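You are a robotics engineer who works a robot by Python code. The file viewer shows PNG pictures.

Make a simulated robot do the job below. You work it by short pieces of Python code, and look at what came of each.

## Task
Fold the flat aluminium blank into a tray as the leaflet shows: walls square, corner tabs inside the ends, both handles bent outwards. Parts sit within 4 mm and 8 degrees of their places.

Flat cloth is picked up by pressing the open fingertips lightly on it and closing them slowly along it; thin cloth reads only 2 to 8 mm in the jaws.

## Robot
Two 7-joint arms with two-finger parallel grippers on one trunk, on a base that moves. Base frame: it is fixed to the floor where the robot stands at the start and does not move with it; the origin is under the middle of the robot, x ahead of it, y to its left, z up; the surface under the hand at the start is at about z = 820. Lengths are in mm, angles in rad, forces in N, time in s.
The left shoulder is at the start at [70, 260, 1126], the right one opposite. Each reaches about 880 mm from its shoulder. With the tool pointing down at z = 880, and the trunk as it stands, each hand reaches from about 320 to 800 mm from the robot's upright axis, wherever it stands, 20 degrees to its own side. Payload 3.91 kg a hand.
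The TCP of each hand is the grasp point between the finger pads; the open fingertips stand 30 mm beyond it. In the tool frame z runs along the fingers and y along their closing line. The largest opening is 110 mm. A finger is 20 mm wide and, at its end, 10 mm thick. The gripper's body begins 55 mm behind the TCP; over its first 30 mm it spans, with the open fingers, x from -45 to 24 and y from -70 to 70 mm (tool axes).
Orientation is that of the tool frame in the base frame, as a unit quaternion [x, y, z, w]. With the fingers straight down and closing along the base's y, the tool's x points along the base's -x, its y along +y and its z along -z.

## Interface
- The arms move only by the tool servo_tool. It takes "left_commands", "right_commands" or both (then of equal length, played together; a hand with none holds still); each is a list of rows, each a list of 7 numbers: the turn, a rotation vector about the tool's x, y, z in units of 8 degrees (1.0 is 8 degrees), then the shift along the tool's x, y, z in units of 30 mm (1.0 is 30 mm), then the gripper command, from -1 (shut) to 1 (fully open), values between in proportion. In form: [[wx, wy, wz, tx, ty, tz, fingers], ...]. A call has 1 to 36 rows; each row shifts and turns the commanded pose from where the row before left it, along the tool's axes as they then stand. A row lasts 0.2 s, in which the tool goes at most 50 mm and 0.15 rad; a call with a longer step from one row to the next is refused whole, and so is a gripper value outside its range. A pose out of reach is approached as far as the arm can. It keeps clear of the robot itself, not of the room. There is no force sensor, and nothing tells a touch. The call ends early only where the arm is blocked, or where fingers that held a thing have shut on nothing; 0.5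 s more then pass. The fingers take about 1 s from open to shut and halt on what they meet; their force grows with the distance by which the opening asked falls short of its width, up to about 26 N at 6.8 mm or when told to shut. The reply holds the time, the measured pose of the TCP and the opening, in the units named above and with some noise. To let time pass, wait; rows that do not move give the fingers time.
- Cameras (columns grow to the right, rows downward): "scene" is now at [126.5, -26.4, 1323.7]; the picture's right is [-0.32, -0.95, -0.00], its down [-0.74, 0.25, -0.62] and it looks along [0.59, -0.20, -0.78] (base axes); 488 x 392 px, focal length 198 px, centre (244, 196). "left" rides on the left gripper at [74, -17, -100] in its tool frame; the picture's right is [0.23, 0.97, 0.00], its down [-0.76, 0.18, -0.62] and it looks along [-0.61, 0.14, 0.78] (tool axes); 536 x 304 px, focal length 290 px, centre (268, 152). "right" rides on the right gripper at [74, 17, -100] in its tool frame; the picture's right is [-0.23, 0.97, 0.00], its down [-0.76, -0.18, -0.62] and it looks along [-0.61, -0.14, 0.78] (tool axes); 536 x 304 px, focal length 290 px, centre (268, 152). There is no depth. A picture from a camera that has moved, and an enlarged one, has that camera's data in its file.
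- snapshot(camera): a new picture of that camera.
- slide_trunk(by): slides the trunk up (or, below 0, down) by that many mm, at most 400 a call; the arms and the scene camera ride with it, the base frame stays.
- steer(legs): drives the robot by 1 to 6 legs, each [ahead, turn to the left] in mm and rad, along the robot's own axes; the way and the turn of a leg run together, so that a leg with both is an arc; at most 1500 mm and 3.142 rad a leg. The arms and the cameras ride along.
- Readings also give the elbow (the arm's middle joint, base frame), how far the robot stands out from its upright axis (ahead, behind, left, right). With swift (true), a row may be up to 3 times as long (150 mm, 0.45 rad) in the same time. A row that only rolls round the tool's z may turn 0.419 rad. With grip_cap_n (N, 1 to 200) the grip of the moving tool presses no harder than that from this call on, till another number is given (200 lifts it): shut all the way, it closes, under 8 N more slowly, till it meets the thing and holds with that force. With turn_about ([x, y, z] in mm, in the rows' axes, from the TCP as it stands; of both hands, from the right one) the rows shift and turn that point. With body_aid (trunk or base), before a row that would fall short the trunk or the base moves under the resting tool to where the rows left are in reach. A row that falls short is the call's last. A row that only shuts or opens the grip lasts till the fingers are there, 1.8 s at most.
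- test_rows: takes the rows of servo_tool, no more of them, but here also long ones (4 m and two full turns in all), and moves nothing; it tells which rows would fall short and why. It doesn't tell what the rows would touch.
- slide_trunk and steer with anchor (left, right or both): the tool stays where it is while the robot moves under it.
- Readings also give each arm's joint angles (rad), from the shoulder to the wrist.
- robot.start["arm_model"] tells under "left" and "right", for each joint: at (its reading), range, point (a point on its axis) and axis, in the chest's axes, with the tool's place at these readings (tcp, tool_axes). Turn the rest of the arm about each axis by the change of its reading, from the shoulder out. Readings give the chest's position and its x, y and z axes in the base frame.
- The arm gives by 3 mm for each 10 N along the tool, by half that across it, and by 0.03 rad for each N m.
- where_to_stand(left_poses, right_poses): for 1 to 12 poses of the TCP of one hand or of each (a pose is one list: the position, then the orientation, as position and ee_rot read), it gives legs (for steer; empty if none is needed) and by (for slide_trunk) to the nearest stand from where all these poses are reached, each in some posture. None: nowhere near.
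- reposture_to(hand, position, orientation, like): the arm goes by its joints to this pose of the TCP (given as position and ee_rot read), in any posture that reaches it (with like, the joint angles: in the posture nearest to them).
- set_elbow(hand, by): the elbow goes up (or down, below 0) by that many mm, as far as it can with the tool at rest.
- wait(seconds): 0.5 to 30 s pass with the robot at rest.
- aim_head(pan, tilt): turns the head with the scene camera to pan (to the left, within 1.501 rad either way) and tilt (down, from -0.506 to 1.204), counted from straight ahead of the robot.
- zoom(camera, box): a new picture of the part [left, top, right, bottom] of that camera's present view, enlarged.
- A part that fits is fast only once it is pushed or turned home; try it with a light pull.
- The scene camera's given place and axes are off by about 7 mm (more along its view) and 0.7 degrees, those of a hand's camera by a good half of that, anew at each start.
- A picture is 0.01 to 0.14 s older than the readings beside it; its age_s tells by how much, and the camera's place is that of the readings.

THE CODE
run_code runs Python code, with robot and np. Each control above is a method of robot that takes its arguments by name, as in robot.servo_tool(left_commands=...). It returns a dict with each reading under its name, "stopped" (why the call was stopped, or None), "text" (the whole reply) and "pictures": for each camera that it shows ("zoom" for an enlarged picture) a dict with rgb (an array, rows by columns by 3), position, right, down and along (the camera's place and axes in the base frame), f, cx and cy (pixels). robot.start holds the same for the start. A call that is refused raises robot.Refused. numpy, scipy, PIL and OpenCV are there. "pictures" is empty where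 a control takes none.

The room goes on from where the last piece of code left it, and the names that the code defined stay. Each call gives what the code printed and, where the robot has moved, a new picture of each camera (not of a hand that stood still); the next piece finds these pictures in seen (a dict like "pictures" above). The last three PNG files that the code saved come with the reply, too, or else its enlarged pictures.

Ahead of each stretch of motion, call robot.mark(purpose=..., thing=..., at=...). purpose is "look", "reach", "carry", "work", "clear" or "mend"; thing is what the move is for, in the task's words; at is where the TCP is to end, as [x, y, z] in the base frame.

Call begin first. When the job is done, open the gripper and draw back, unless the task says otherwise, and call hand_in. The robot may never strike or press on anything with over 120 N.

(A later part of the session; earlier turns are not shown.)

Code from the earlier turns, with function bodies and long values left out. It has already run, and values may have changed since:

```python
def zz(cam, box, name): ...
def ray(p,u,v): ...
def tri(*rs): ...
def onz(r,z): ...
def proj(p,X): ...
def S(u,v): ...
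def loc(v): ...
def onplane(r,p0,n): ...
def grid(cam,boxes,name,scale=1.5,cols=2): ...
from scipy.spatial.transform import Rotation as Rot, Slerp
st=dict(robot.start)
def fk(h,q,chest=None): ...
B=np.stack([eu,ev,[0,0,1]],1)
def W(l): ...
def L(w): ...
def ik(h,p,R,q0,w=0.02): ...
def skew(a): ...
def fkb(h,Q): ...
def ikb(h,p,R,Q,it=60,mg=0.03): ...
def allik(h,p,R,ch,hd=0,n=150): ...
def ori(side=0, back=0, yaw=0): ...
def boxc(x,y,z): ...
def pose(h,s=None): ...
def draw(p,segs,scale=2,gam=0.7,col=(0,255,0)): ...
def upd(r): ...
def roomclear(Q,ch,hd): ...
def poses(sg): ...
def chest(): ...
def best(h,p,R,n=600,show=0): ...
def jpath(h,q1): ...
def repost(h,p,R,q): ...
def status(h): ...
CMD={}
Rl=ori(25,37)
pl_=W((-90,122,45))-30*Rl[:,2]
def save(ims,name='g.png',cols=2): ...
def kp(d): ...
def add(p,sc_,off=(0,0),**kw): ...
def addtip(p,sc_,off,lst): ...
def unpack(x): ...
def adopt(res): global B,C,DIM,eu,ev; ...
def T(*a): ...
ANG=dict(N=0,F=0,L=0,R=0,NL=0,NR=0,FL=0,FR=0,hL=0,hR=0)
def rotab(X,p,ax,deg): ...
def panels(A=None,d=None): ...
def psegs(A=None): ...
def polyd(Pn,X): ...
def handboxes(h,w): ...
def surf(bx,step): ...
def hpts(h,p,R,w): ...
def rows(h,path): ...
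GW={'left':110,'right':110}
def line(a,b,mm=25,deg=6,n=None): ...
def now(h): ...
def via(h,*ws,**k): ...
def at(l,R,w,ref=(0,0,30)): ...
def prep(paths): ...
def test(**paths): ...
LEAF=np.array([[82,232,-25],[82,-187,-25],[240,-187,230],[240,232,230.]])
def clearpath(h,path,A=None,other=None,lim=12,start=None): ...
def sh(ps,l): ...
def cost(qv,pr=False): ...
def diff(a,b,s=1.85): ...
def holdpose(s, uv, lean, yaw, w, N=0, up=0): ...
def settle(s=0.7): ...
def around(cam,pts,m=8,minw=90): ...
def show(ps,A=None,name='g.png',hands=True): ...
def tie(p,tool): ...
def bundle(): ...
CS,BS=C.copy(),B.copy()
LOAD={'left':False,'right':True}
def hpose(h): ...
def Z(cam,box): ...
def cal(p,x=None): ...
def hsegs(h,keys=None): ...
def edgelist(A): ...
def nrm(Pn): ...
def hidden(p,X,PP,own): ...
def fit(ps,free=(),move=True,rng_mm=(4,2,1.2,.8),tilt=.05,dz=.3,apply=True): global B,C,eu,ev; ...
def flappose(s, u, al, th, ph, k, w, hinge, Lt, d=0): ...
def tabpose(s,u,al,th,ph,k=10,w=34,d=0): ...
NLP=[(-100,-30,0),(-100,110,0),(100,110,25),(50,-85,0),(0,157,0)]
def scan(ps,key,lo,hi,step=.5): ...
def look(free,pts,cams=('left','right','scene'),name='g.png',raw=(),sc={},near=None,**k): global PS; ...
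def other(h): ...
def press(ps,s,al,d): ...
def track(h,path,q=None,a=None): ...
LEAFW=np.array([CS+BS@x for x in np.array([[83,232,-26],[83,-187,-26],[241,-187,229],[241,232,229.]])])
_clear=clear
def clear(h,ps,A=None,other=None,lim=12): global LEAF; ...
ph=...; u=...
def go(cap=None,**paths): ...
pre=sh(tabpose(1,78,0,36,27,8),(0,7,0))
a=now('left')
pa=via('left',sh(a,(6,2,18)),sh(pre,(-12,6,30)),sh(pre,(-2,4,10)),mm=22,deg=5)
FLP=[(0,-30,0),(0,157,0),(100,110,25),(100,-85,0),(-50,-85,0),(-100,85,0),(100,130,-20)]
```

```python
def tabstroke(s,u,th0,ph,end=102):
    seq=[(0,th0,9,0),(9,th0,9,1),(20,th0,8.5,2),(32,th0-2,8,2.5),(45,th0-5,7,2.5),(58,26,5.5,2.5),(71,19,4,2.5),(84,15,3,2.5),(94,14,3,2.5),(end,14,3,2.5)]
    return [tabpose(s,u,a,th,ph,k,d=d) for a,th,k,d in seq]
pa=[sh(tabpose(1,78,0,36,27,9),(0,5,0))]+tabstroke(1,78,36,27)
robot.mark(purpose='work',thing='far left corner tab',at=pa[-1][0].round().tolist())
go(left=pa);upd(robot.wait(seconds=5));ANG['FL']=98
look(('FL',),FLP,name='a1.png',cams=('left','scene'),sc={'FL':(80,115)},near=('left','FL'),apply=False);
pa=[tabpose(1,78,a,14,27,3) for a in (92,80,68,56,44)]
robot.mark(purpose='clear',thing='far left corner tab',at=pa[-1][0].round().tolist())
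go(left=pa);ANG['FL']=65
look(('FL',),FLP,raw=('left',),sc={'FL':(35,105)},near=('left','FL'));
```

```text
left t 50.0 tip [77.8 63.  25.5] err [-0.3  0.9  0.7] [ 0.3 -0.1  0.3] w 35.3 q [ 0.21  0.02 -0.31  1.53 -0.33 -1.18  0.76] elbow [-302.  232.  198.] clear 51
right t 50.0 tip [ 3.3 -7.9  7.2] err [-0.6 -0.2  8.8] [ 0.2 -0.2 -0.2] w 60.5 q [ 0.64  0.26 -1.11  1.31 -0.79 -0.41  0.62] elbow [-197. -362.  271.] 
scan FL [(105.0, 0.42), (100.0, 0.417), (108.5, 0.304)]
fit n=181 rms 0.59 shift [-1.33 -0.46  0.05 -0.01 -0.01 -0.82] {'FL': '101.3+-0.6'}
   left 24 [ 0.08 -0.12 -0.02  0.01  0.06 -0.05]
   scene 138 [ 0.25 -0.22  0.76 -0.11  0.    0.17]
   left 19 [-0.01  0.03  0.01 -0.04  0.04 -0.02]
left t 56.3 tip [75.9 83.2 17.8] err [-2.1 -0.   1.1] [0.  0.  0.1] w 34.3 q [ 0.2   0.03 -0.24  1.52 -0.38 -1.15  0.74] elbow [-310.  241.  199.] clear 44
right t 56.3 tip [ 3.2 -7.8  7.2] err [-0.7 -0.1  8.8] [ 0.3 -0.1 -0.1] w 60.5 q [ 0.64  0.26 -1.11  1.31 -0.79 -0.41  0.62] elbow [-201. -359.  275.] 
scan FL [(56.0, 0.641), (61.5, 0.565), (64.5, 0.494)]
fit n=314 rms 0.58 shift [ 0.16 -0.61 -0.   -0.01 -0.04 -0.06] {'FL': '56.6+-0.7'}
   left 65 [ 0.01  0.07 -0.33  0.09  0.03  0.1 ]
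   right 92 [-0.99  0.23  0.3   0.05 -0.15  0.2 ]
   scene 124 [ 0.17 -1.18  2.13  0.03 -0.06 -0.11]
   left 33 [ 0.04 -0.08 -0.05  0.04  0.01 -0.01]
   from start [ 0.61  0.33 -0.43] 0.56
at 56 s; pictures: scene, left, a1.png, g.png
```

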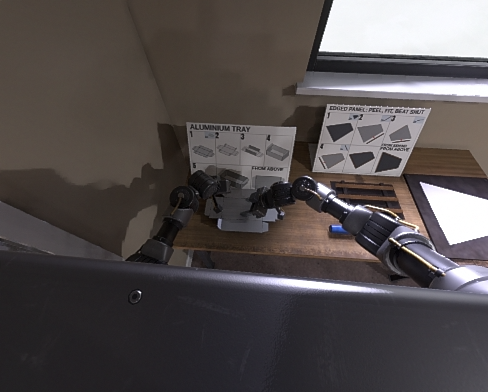

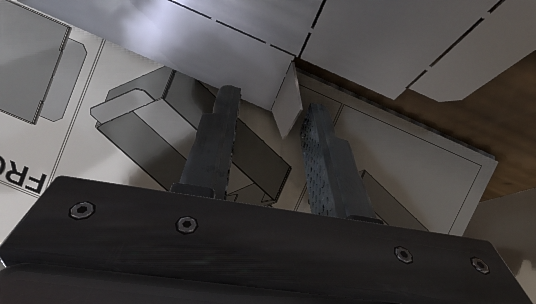

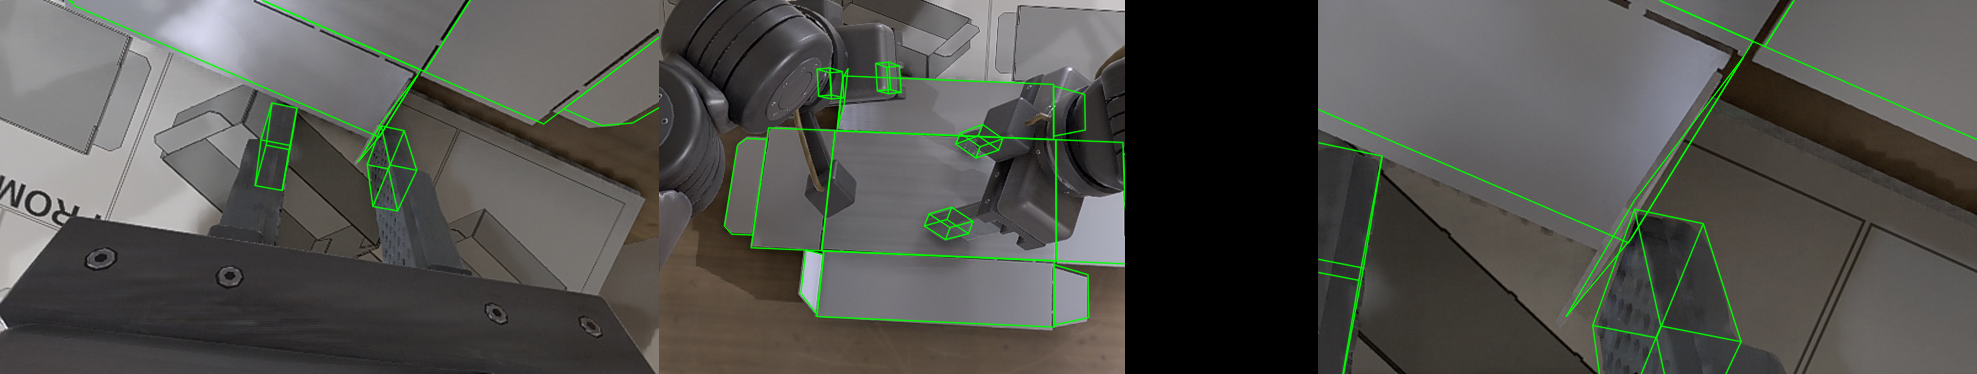

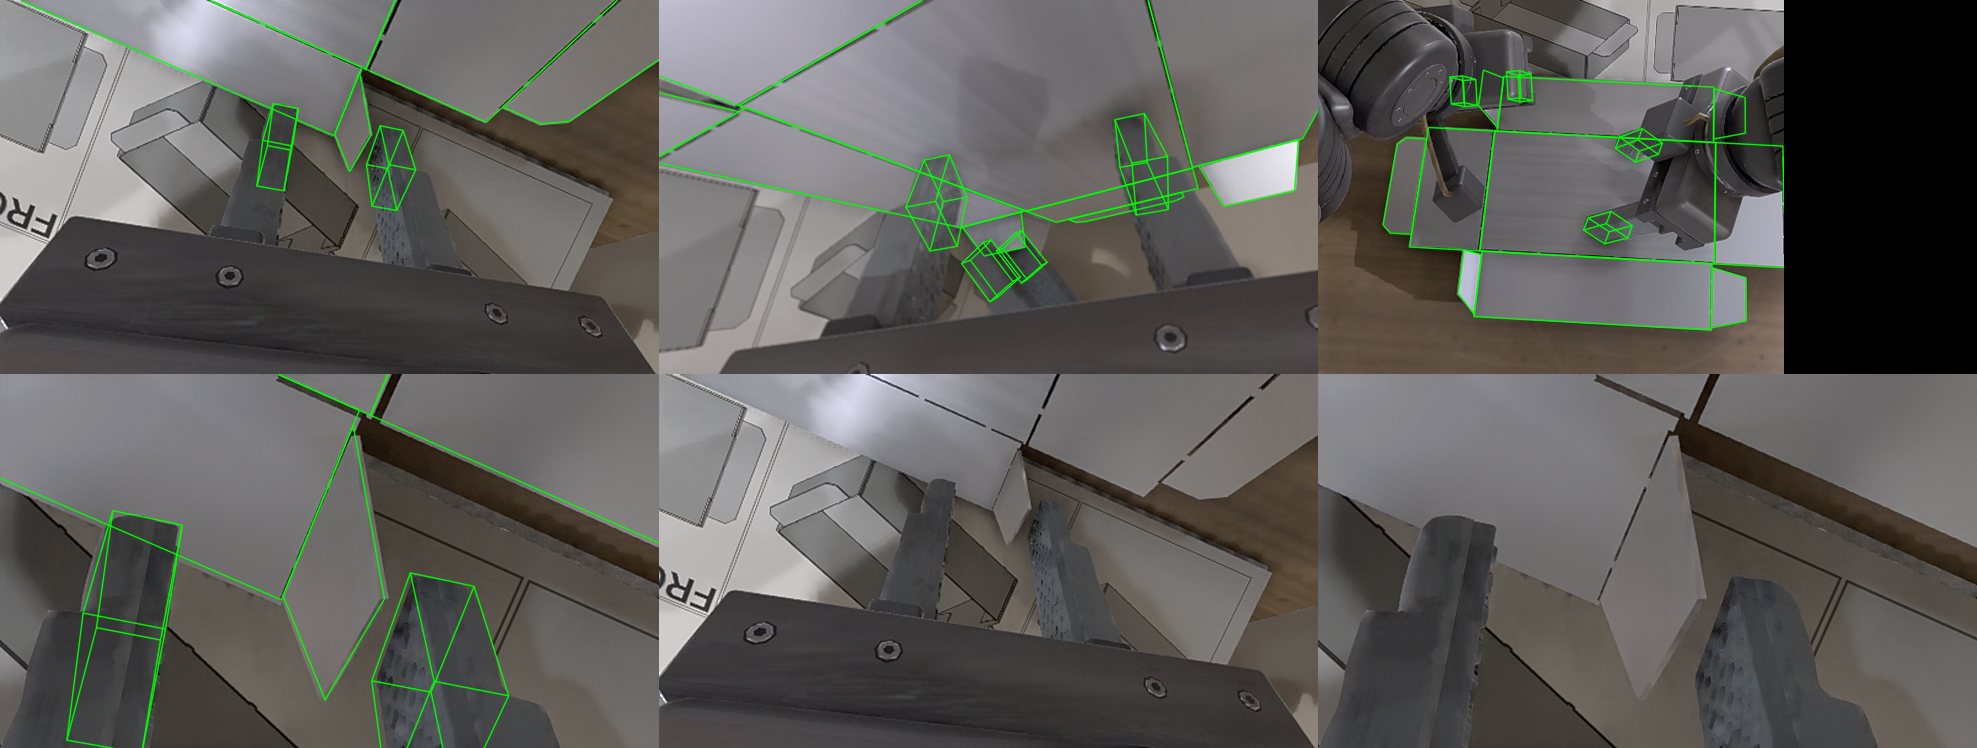

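```python
pa=[tabpose(1,u,a,14,27,3,d=d) for u,a,d in ((75,54,0),(75,70,1),(75,88,1.5))]+[press(tabpose(1,75,a,12,27,2.5),1,a,d) for a,d in ((105,2.5),(120,3),(134,3.5),(146,4),(155,4.5))]
print(clear('left',pa[-1],{'FL':155},other('left')))
robot.mark(purpose='work',thing='far left corner tab',at=pa[-1][0].round().tolist())
go(left=pa);upd(robot.wait(seconds=4));ANG['FL']=152;LOAD['left']=True
look(('FL','F','NL'),FLP,raw=('left',),sc={'FL':(130,170)},near=('left','FL'),move=False,dz=.02);
```

```text
{'tip+1:F': 0.9, 'tip+1:FL': -0.6, 'tip-1:F': 10.0, 'tip-1:other': 41, 'fin-1:other': 44, 'body:other': 35}
left t 58.5 tip [75.3 48.9 12.8] err [ 0.1 -0.7  1.9] [ 0.2 -0.3  0.3] w 34.9 q [ 0.24  0.04 -0.43  1.48 -0.23 -1.16  0.75] elbow [-299.  235.  205.] clear 53
right t 58.5 tip [ 2.  -7.1  6. ] err [-0.   1.   7.7] [ 0.3 -0.1 -0.1] w 60.5 q [ 0.64  0.26 -1.11  1.31 -0.79 -0.41  0.62] elbow [-200. -361.  275.] 
scan FL [(166.0, 0.417), (163.5, 0.397), (146.0, 0.248)]
fit n=270 rms 0.57 shift [-0.01  0.   -0.   -0.   -0.02 -0.  ] {'FL': '165.0+-0.6', 'F': '-0.3+-0.3', 'NL': '65.7+-0.9'}
   left 53 [-0.01  0.56 -0.55  0.02  0.03  0.01]
   right 86 [-0.66  0.79 -1.3  -0.04 -0.2   0.1 ]
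   scene 113 [ 0.19 -1.09  0.76  0.04 -0.06 -0.16]
   left 18 [ 0.2   0.32 -0.2  -0.04  0.01 -0.  ]
   from start [ 0.6   0.34 -0.43] 0.55
at 63 s; pictures: scene, left, g.png
```

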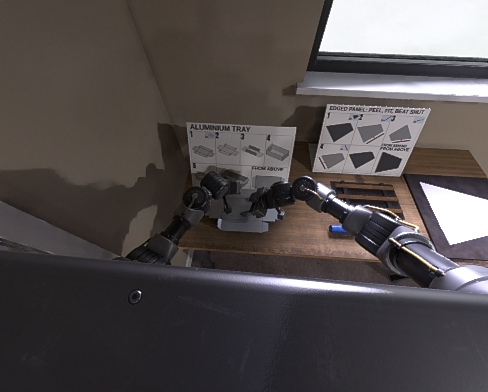

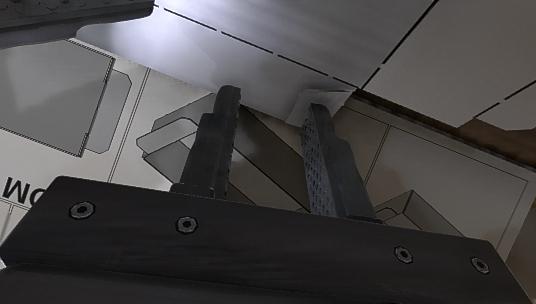

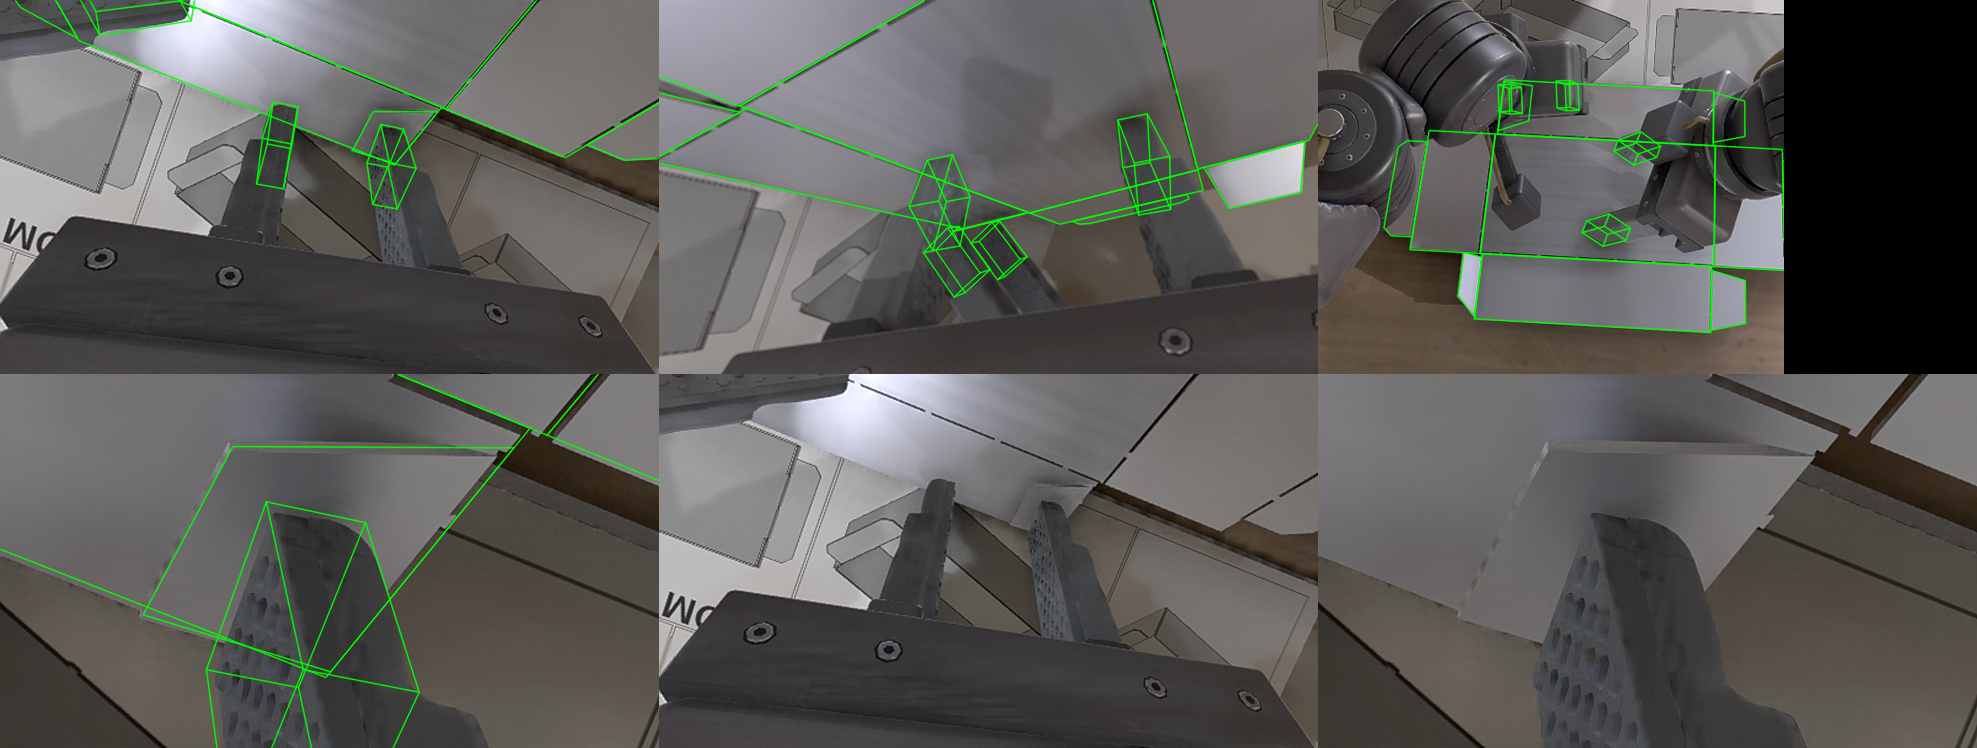

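```python
pa=[tabpose(1,75,a,13,27,3) for a in (155,140,124,108,92,77)]
robot.mark(purpose='clear',thing='far left corner tab',at=pa[-1][0].round().tolist())
go(left=pa);LOAD['left']=False;ANG['FL']=85;ANG['F']=0
look(('FL','NL'),FLP,raw=('left',),sc={'FL':(60,165)},near=('left','FL'));
```

```text
left t 64.1 tip [75.1 72.9 23.6] err [-0.   1.4  0.1] [ 0.  -0.2  0.2] w 34.3 q [ 0.21  0.03 -0.29  1.53 -0.35 -1.18  0.74] elbow [-310.  236.  200.] clear 49
right t 64.1 tip [ 1.9 -7.1  6. ] err [-0.1  1.1  7.7] [ 0.3 -0.1 -0.1] w 60.5 q [ 0.64  0.26 -1.11  1.31 -0.79 -0.41  0.62] elbow [-200. -361.  275.] 
scan FL [(95.0, 0.594), (91.5, 0.564), (88.5, 0.507)]
fit n=300 rms 0.54 shift [ 0.26  1.03 -0.07  0.   -0.01 -0.01] {'FL': '95.9+-0.5', 'NL': '66.1+-0.9'}
   left 64 [ 0.2   0.17 -0.17 -0.03  0.1  -0.05]
   right 75 [ 0.11  0.58 -1.07 -0.09 -0.21  0.07]
   scene 129 [ 0.18 -0.93  1.28  0.01 -0.01 -0.08]
   left 32 [-0.14 -0.04 -0.01 -0.02 -0.   -0.05]
   from start [ 0.07 -0.21 -0.43] 0.43
at 65 s; pictures: scene, left, g.png
```

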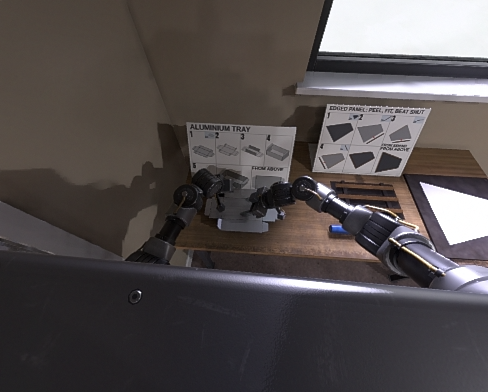

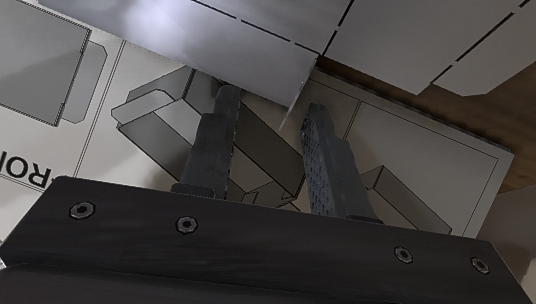

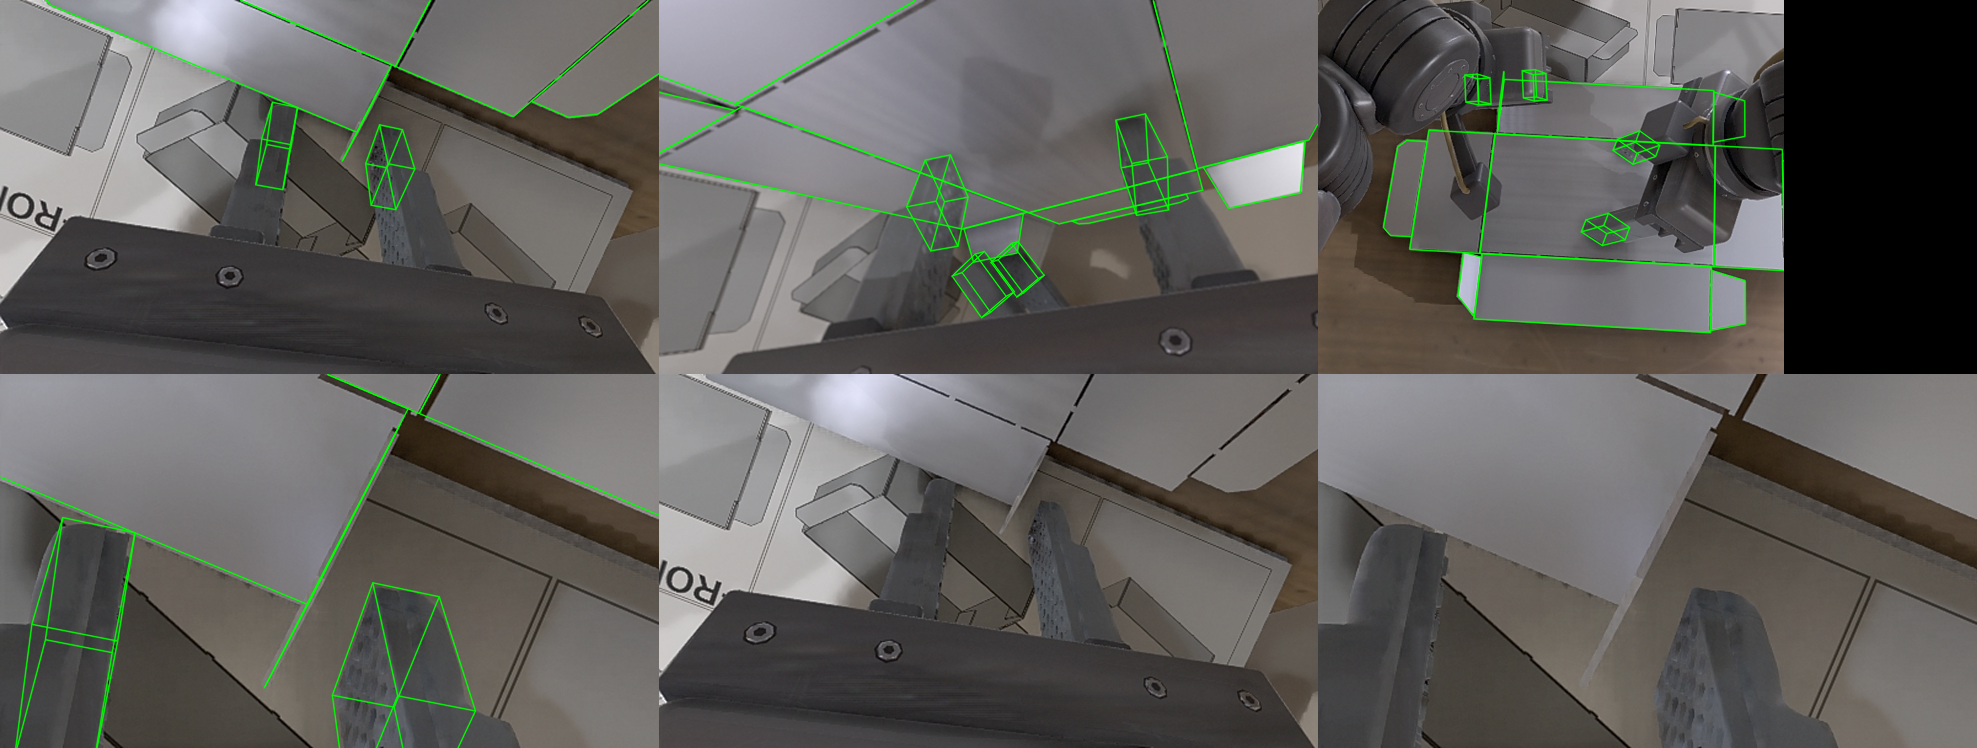

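```python
R=CMD['left'][1];inn=lambda v,h,u=76:at((u,v,h),R,34,(9.5,-17,30))
pa=via('left',inn(79,17,72),mm=13)+[inn(83.5,17,72),inn(88,16.5,72),inn(83,18,72),inn(79,23,70),inn(76,36,60)]
robot.mark(purpose='work',thing='far left corner tab',at=pa[-4][0].round().tolist())
go(left=pa);ANG['FL']=90
look(('FL','NL'),FLP,raw=('left',),sc={'FL':(65,105)},near=('left','FL'));
```

```text
left t 66.7 tip [69.7 96.1 36. ] err [ 1.2  2.5 -0.4] [ 0.1 -0.1  0.1] w 34.3 q [ 0.18  0.01 -0.18  1.61 -0.45 -1.24  0.74] elbow [-318.  233.  197.] clear 46
right t 66.7 tip [ 2.6 -6.3  6.1] err [0.  1.2 7.7] [ 0.6 -0.2 -0.1] w 60.5 q [ 0.64  0.26 -1.11  1.31 -0.79 -0.41  0.62] elbow [-198. -361.  275.] 
scan FL [(80.0, 1.067), (83.5, 1.029), (90.0, 0.769)]
fit n=329 rms 0.53 shift [-0.25 -1.04 -0.1   0.01 -0.02 -0.1 ] {'FL': '77.7+-0.5', 'NL': '66.7+-0.9'}
   left 62 [ 0.07  0.21 -0.33 -0.04  0.04 -0.03]
   right 95 [-0.64  0.51 -1.65  0.08 -0.23  0.08]
   scene 136 [ 0.15 -0.99  2.44  0.02 -0.   -0.07]
   left 36 [ 0.04  0.08 -0.03 -0.05  0.02 -0.05]
   from start [ 0.47 -0.03 -0.73] 0.46
at 67 s; pictures: scene, left, g.png
```

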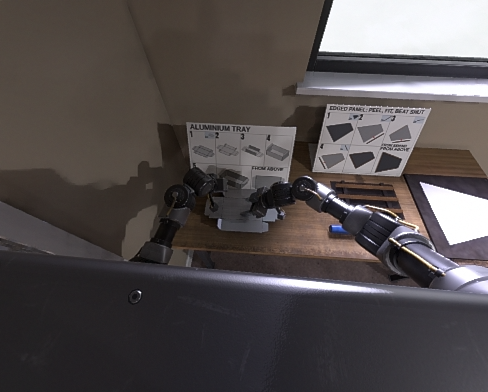

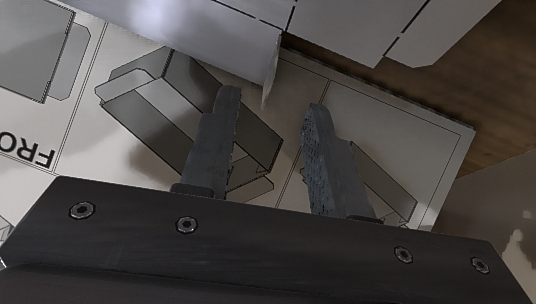

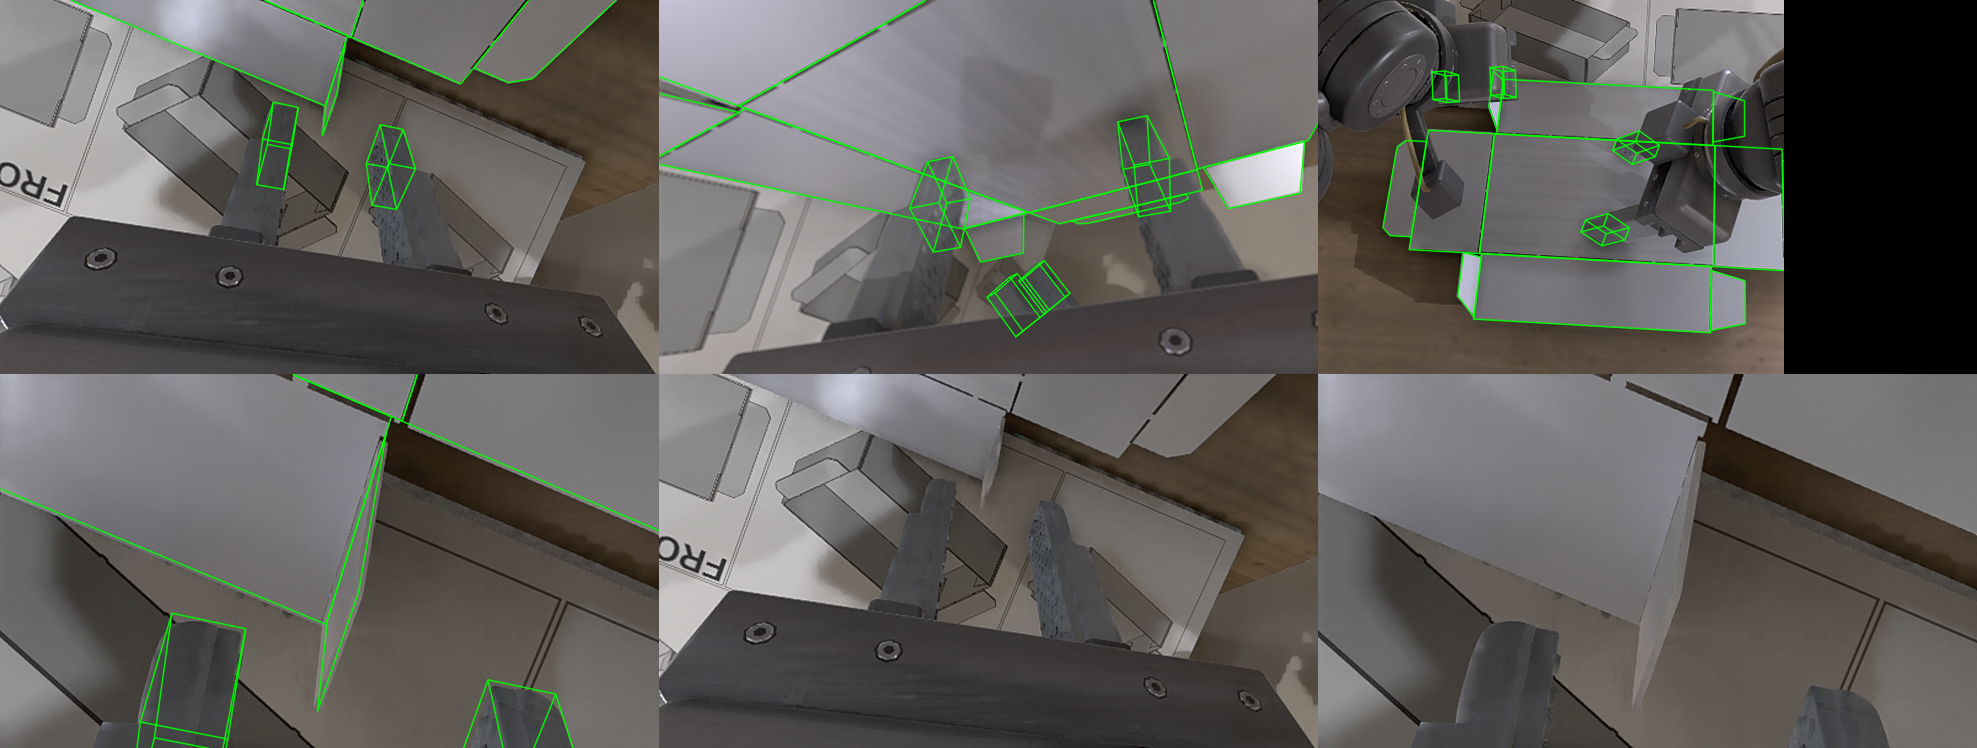

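```python
pa=via('left',sh(tabpose(1,76,66,13,27,2),(0,3,7)),mm=16)+[tabpose(1,76,a,13,27,2,d=d) for a,d in ((72,0),(84,1.2),(92,2.2),(92,2.2),(84,0))]
pa+=[sh(pa[-1],(-3,4,12))]
robot.mark(purpose='work',thing='far left corner tab',at=pa[-3][0].round().tolist())
go(left=pa);ANG['FL']=89
look(('FL','NL'),FLP,raw=('left',),sc={'FL':(75,105)},near=('left','FL'));
```

```text
left t 68.6 tip [73.9 73.3 37.2] err [ 0.8 -0.2  0.3] [-0.  -0.1  0.3] w 34.3 q [ 0.2   0.01 -0.26  1.58 -0.38 -1.23  0.74] elbow [-311.  231.  202.] clear 53
right t 68.6 tip [ 2.2 -6.4  6.4] err [0.  1.2 7.7] [ 0.6 -0.2 -0.1] w 60.5 q [ 0.64  0.26 -1.11  1.31 -0.79 -0.41  0.62] elbow [-198. -359.  273.] 
scan FL [(92.5, 0.623), (89.0, 0.569), (96.5, 0.505)]
fit n=329 rms 0.58 shift [ 0.45  1.06 -0.19  0.   -0.01 -0.02] {'FL': '95.1+-0.5', 'NL': '66.1+-0.9'}
   left 64 [-0.05  0.35 -0.47 -0.06  0.07 -0.03]
   right 94 [-0.28  0.39 -0.76  0.04 -0.28  0.09]
   scene 136 [-0.25 -1.07  2.09  0.02 -0.04 -0.  ]
   left 35 [-0.07  0.09 -0.   -0.1   0.08 -0.1 ]
   from start [ 0.6   0.89 -0.91] 0.35
at 69 s; pictures: scene, left, g.png
```

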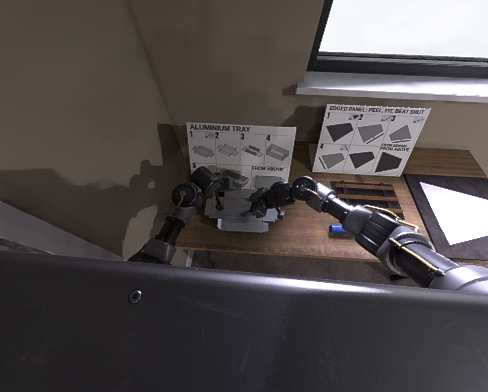

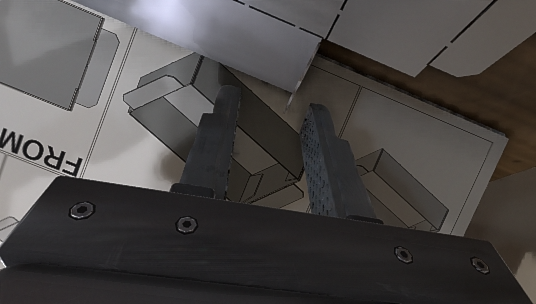

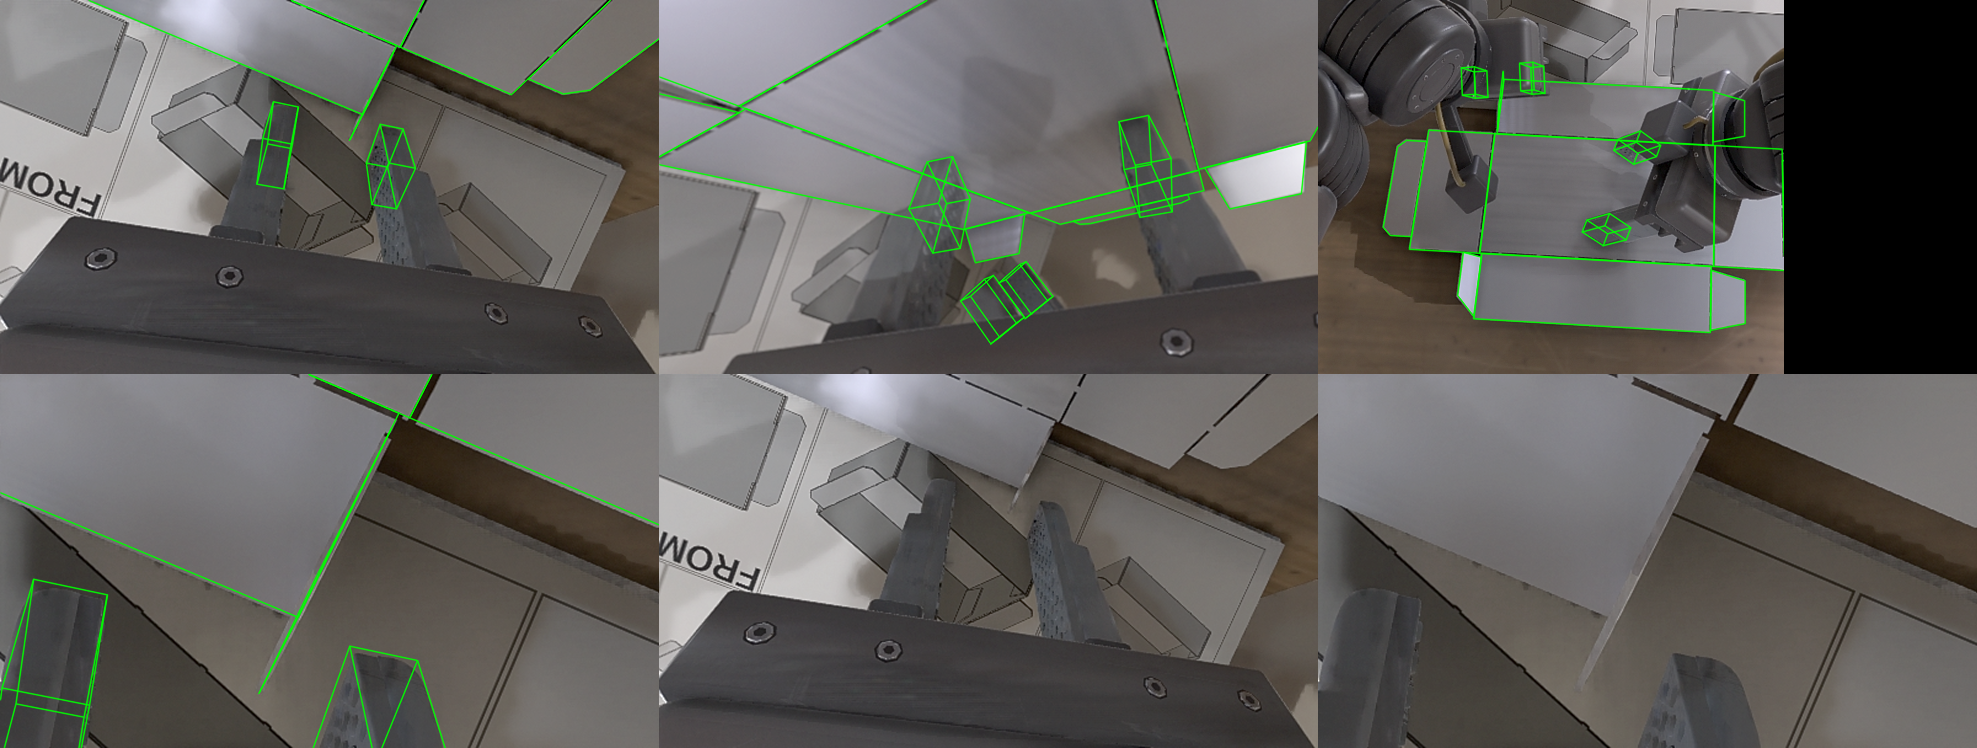

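```python
p=cal(PS[3])
def hit(p,px,axis,val):
    o,d=ray(p,*px);o=L(o);d=d@B;return o+d*(val-o[axis])/d[axis]
a_=hit(p,((1703-1318)/1.23,(436-374)/1.23),0,52.7);b_=hit(p,((1620-1318)/1.23,(622-374)/1.23),0,59.3);print(a_,b_,np.degrees(np.arctan2(b_[2]-a_[2],b_[1]-a_[1])))
ANG['FL']=92;ZF=CS[2]-.3;C=CS+BS@np.array([.3,.2,-.3]);B=BS@Rot.from_euler('z',.45,degrees=True).as_matrix()
_fit=fit
def fit(*a,**k):
    x=_fit(*a,**k);C[2]=ZF;return x
a=now('left');s0=tabpose(1,-69,58,13,30,3)
pa=via('left',sh(a,(-15,4,8)),sh(s0,(12,0,21)),sh(s0,(0,0,8)),mm=30)+[s0]
print(clearpath('left',pa,other=other('left')));track('left',pa)
def crease(s,u,ph,a0=88,end=153): return [tabpose(s,u,a0,13,ph,3,d=1.5)]+[press(tabpose(s,u,a,12,ph,2.5),s,a,d) for a,d in ((105,2.5),(120,3),(134,3.5),(145,4),(end,4.5))]
robot.mark(purpose='reach',thing='near left corner tab',at=s0[0].round().tolist());go(left=pa)
pa=[tabpose(1,-69,72,13,30,3,d=1)]+crease(1,-69,30)
robot.mark(purpose='work',thing='near left corner tab',at=pa[-1][0].round().tolist())
go(left=pa);upd(robot.wait(seconds=3));ANG['NL']=160;LOAD['left']=True
look(('NL','N','FL'),NLP,raw=('left',),sc={'NL':(140,175)},near=('left','NL'),move=False,dz=.02);
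```

```text
[52.7  82.08  1.11] [59.3  80.7  31.78] 92.5765540879776
{'tip+1:FL': 10.6, 'tip+1:NL': 1.4}
end q [-0.06  0.3  -0.67  1.93  0.05 -1.17  0.79] elbow [-413.  327.  196.] room [ 50.  32.  13.  -7. -28. -33. -33.]
STOPPED stopped in row 7 (left hand): the arm was blocked; the commanded pose is now the measured one
left t 70.8 tip [-52.5  73.4  43. ] err [16.5 -5.1 22.8] [-0.4  0.  -0.2] w 34.3 q [-0.06  0.23 -0.57  1.97 -0.04 -1.24  0.76] elbow [-411.  305.  191.] clear -21
right t 70.8 tip [ 2.7 -6.5  6.3] err [0.3 1.3 8. ] [ 0.8 -0.4 -0.1] w 60.5 q [ 0.64  0.26 -1.11  1.31 -0.79 -0.4   0.61] elbow [-198. -364.  276.] 
{'stopped in row 7 (left hand)': 'the arm was blocked; the commanded pose is now the measured one'}
Traceback (most recent call last):
  File "code50", line 14, in <module>
    robot.mark(purpose='reach',thing='near left corner tab',at=s0[0].round().tolist());go(left=pa)
                                                                                       ~~^^^^^^^^^
  File "code44", line 12, in go
    if r['stopped']: raise RuntimeError(r['text'])
                     ^^^^^^^^^^^^^^^^^^^^^^^^^^^^^
RuntimeError: t: 70.8
left_position: [433.4, -54.6, 919.2]
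left_ee_rot: [0.146, 0.949, -0.158, 0.232]
left_gripper_width: 34.3
left_joint angles: [-0.056, 0.229, -0.572, 1.965, -0.037, -1.243, 0.761]
left_elbow: [192.9, 278.5, 1041.5]
right_position: [457.3, -174.7, 880.9]
right_ee_rot: [-0.427, 0.844, 0.145, 0.29]
right_gripper_width: 60.5
right_joint angles: [0.639, 0.262, -1.11, 1.309, -0.787, -0.403, 0.614]
right_elbow: [153.0, -421.9, 1126.5]
left joints allow a turn about the tool's z of: [6.109, -1.222]
trunk travel left (down, up): [-925.0, 15.0]
robot x, y, heading: [1.6, 1.0, -0.393]
stands out: [540.0, 284.0, 400.0, 413.0]
chest position: [0.9, -0.3, 1415.6]
chest axes: [[0.9251, -0.3798, 0.0007], [0.3798, 0.9251, 0.0001], [-0.0007, 0.0002, 1.0]]
head pan, tilt: [0.079, 1.052]
stopped in row 7 (left hand): the arm was blocked; the commanded pose is now the measured one
at 71 s; pictures: scene, left
```

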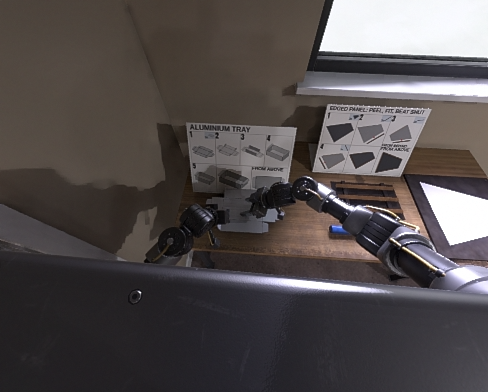

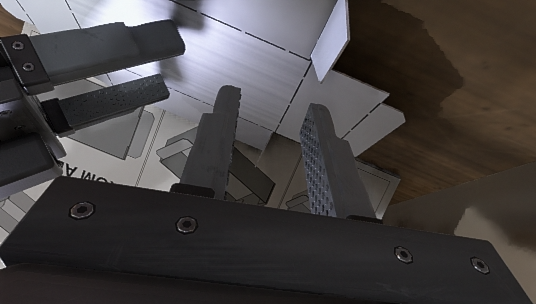

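```python
CMD['left']=pose('left');LOAD['left']=False
import io,contextlib
def quiet(f,*a,**k):
    with contextlib.redirect_stdout(io.StringIO()): return f(*a,**k)
_go=go
def go(cap=None,minroom=28,**paths):
    if 'left' in paths:
        ch,hd=chest();cl=roomclear(quiet(track,'left',paths['left']),ch,hd)
        if cl.min()<minroom: raise RuntimeError('not moved: room clearance %s'%cl.round())
    return _go(cap,**paths)
ch,hd=chest();p,R=CMD['left'];Q,mg,el=allik('left',p,R,ch,hd,400);cl=roomclear(Q,ch,hd);o=np.argsort(el[:,1])
for i in o[::max(1,len(o)//14)]: print(Q[i],el[i].round(),cl[i].round())
print(clear('left',now('left'),other=other('left'),lim=25))
```

```text
[-0.23 -0.37 -0.11  1.96  0.43 -1.19 -0.44] [-467.   95.  215.] 111.0
[-0.23 -0.37 -0.11  1.96  0.43 -1.19 -0.44] [-467.   95.  215.] 111.0
[-0.22 -0.3  -0.17  1.96  0.41 -1.2  -0.32] [-468.  119.  207.] 111.0
[-0.2  -0.12 -0.31  1.96  0.3  -1.22  0.  ] [-462.  181.  192.] 110.0
[-0.16  0.02 -0.4   1.97  0.19 -1.23  0.27] [-449.  230.  186.] 61.0
[-0.12  0.13 -0.49  1.97  0.08 -1.24  0.51] [-431.  268.  187.] 20.0
[-0.06  0.23 -0.57  1.97 -0.04 -1.24  0.77] [-408.  305.  192.] -22.0
[ 0.    0.31 -0.65  1.97 -0.13 -1.24  0.97] [-386.  331.  199.] -50.0
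[ 0.12  0.41 -0.8   1.97 -0.26 -1.23  1.26] [-348.  365.  214.] -50.0
[ 0.23  0.49 -0.94  1.96 -0.35 -1.21  1.5 ] [-313.  386.  232.] -56.0
[ 0.91  0.54 -1.81  1.96 -0.48 -1.12  2.4 ] [-146.  396.  351.] -66.0
[ 0.37  0.54 -1.11  1.96 -0.41 -1.2   1.72] [-276.  401.  253.] -71.0
[ 0.47  0.56 -1.23  1.96 -0.44 -1.18  1.86] [-250.  408.  270.] -78.0
[ 0.54  0.57 -1.32  1.96 -0.46 -1.17  1.96] [-232.  410.  282.] -80.0
[ 0.61  0.58 -1.41  1.96 -0.47 -1.16  2.04] [-215.  411.  294.] -81.0
{'tip+1:NL': 11.0}
at 71 s; pictures: none, as the robot has not moved
```

```python
robot.mark(purpose='mend',thing='left elbow, away from the door knob',at=p.round().tolist())
repost('left',p,R,[-0.205,-0.16,-0.28,1.96,0.33,-1.215,-0.07])
ANG['NL']=66
look(('NL','FL'),NLP,raw=('left',),near=('left','NL'));
```

```text
Traceback (most recent call last):
  File "code52", line 3, in <module>
    repost('left',p,R,[-0.205,-0.16,-0.28,1.96,0.33,-1.215,-0.07])
    ~~~~~~^^^^^^^^^^^^^^^^^^^^^^^^^^^^^^^^^^^^^^^^^^^^^^^^^^^^^^^^
  File "code18", line 3, in repost
    r=upd(robot.reposture_to(hand=h,position=[float(x) for x in p],orientation=Rot.from_matrix(R).as_quat().tolist(),like=[float(x) for x in q]))
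          ~~~~~~~~~~~~~~~~~~^^^^^^^^^^^^^^^^^^^^^^^^^^^^^^^^^^^^^^^^^^^^^^^^^^^^^^^^^^^^^^^^^^^^^^^^^^^^^^^^^^^^^^^^^^^^^^^^^^^^^^^^^^^^^^^^^^^^
Refused: it found no way there; nothing moved
at 71 s; pictures: scene
```

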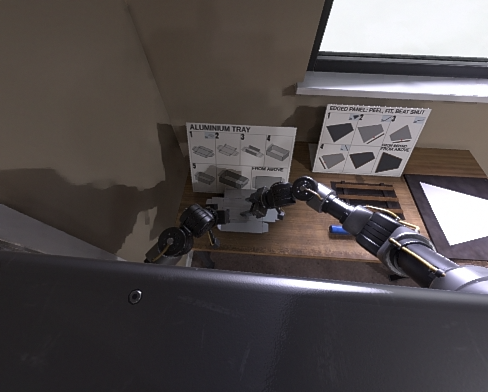

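```python
try:
    r=upd(robot.set_elbow(hand='left',by=-8));print({k:v for k,v in r.items() if k not in robot.start});status('left')
except robot.Refused as e: print(e)
```

```text
{}
left t 71.6 tip [-52.2  73.1  42.6] err [ 0.3 -0.3 -0.4] [-0.   0.1 -0. ] w 34.3 q [-0.09  0.17 -0.52  1.96  0.02 -1.24  0.62] elbow [-421.  282.  188.] clear 4
at 72 s; pictures: scene, left
```

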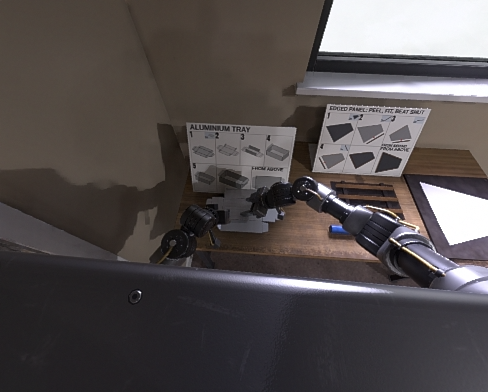

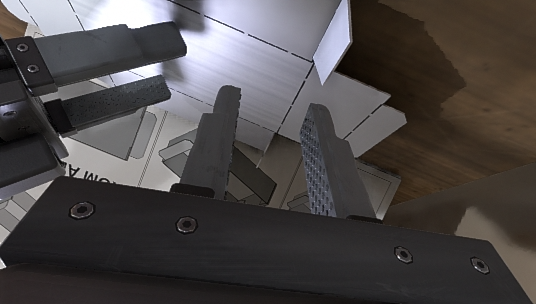

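```python
def postq(h,p,R,q2):
    ch,hd=chest();Q,mg,el=allik(h,p,R,ch,hd,500);ok=(Q[:,5]<0)&(Q[:,0]<1.0)&(mg>.1);Q=Q[ok];return Q[np.argmin(np.abs(Q[:,1]-q2)+.02*np.abs(Q[:,0]))]
for dl,q2 in (((0,0,0),-.15),((0,0,0),-.05),((-5,15,15),-.12),((-5,25,45),-.12)):
    pp=p+B@np.array(dl,float)
    try:
        repost('left',pp,R,postq('left',pp,R,q2));print('done',dl,q2);break
    except robot.Refused as e: print(dl,q2,e)
```

```text
left t 73.0 tip [-51.6  73.5  40.3] err [ 0.9  0.  -2.7] [ 0.1 -0.1  0.2] w 34.3 q [-0.2  -0.15 -0.28  1.96  0.32 -1.21 -0.05] elbow [-464.  169.  192.] clear 110
done (0, 0, 0) -0.15
at 73 s; pictures: scene
```

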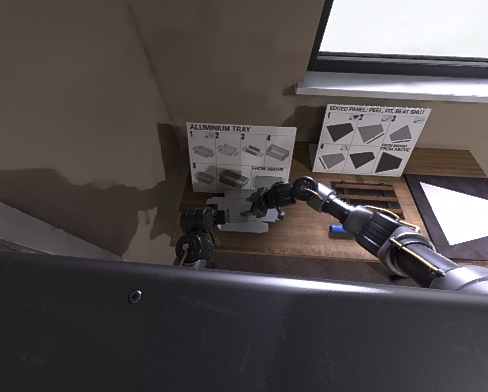

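```python
def handoff(h):
    # the hand's true offset from its assumed pose, from the last fit
    o=[]
    for p in PS:
        if p['cam']==h:
            A=np.stack([p['right'],p['down'],p['along']],1);t,R=p['tool'];tip=t+30*R[:,2]
            o.append((A@p['ve'][:3]+np.cross(A@np.radians(p['ve'][3:]),tip-p['position'])+tip-CMD[h][0]-30*CMD[h][1][:,2])@B)
    print(h,'true tip - commanded',np.array(o));return np.mean(o,0)
ANG['NL']=66;LOAD['left']=True
look(('NL','FL'),NLP,near=('left','NL'),move=False,dz=.02);handoff('left');handoff('right');LOAD['left']=False
```

```text
fit n=359 rms 0.65 shift [-0.01  0.01 -0.    0.   -0.05 -0.01] {'NL': '67.7+-0.5', 'FL': '95.5+-0.6'}
   left 104 [-1.85  2.02 -1.21  0.09  0.25  0.04]
   right 94 [-0.57  0.95 -0.56  0.08 -0.26  0.11]
   scene 123 [-0.03 -0.8   2.03  0.03 -0.01 -0.12]
   left 38 [-0.73  1.26  0.57  0.02  0.   -0.09]
   from start [ 0.29  0.21 -0.3 ] 0.44
left true tip - commanded [[ 0.63 -0.38 -0.26]
 [ 1.99 -0.12 -1.62]]
right true tip - commanded [[ 1.69 -0.86  9.27]]
at 73 s; pictures: g.png
```

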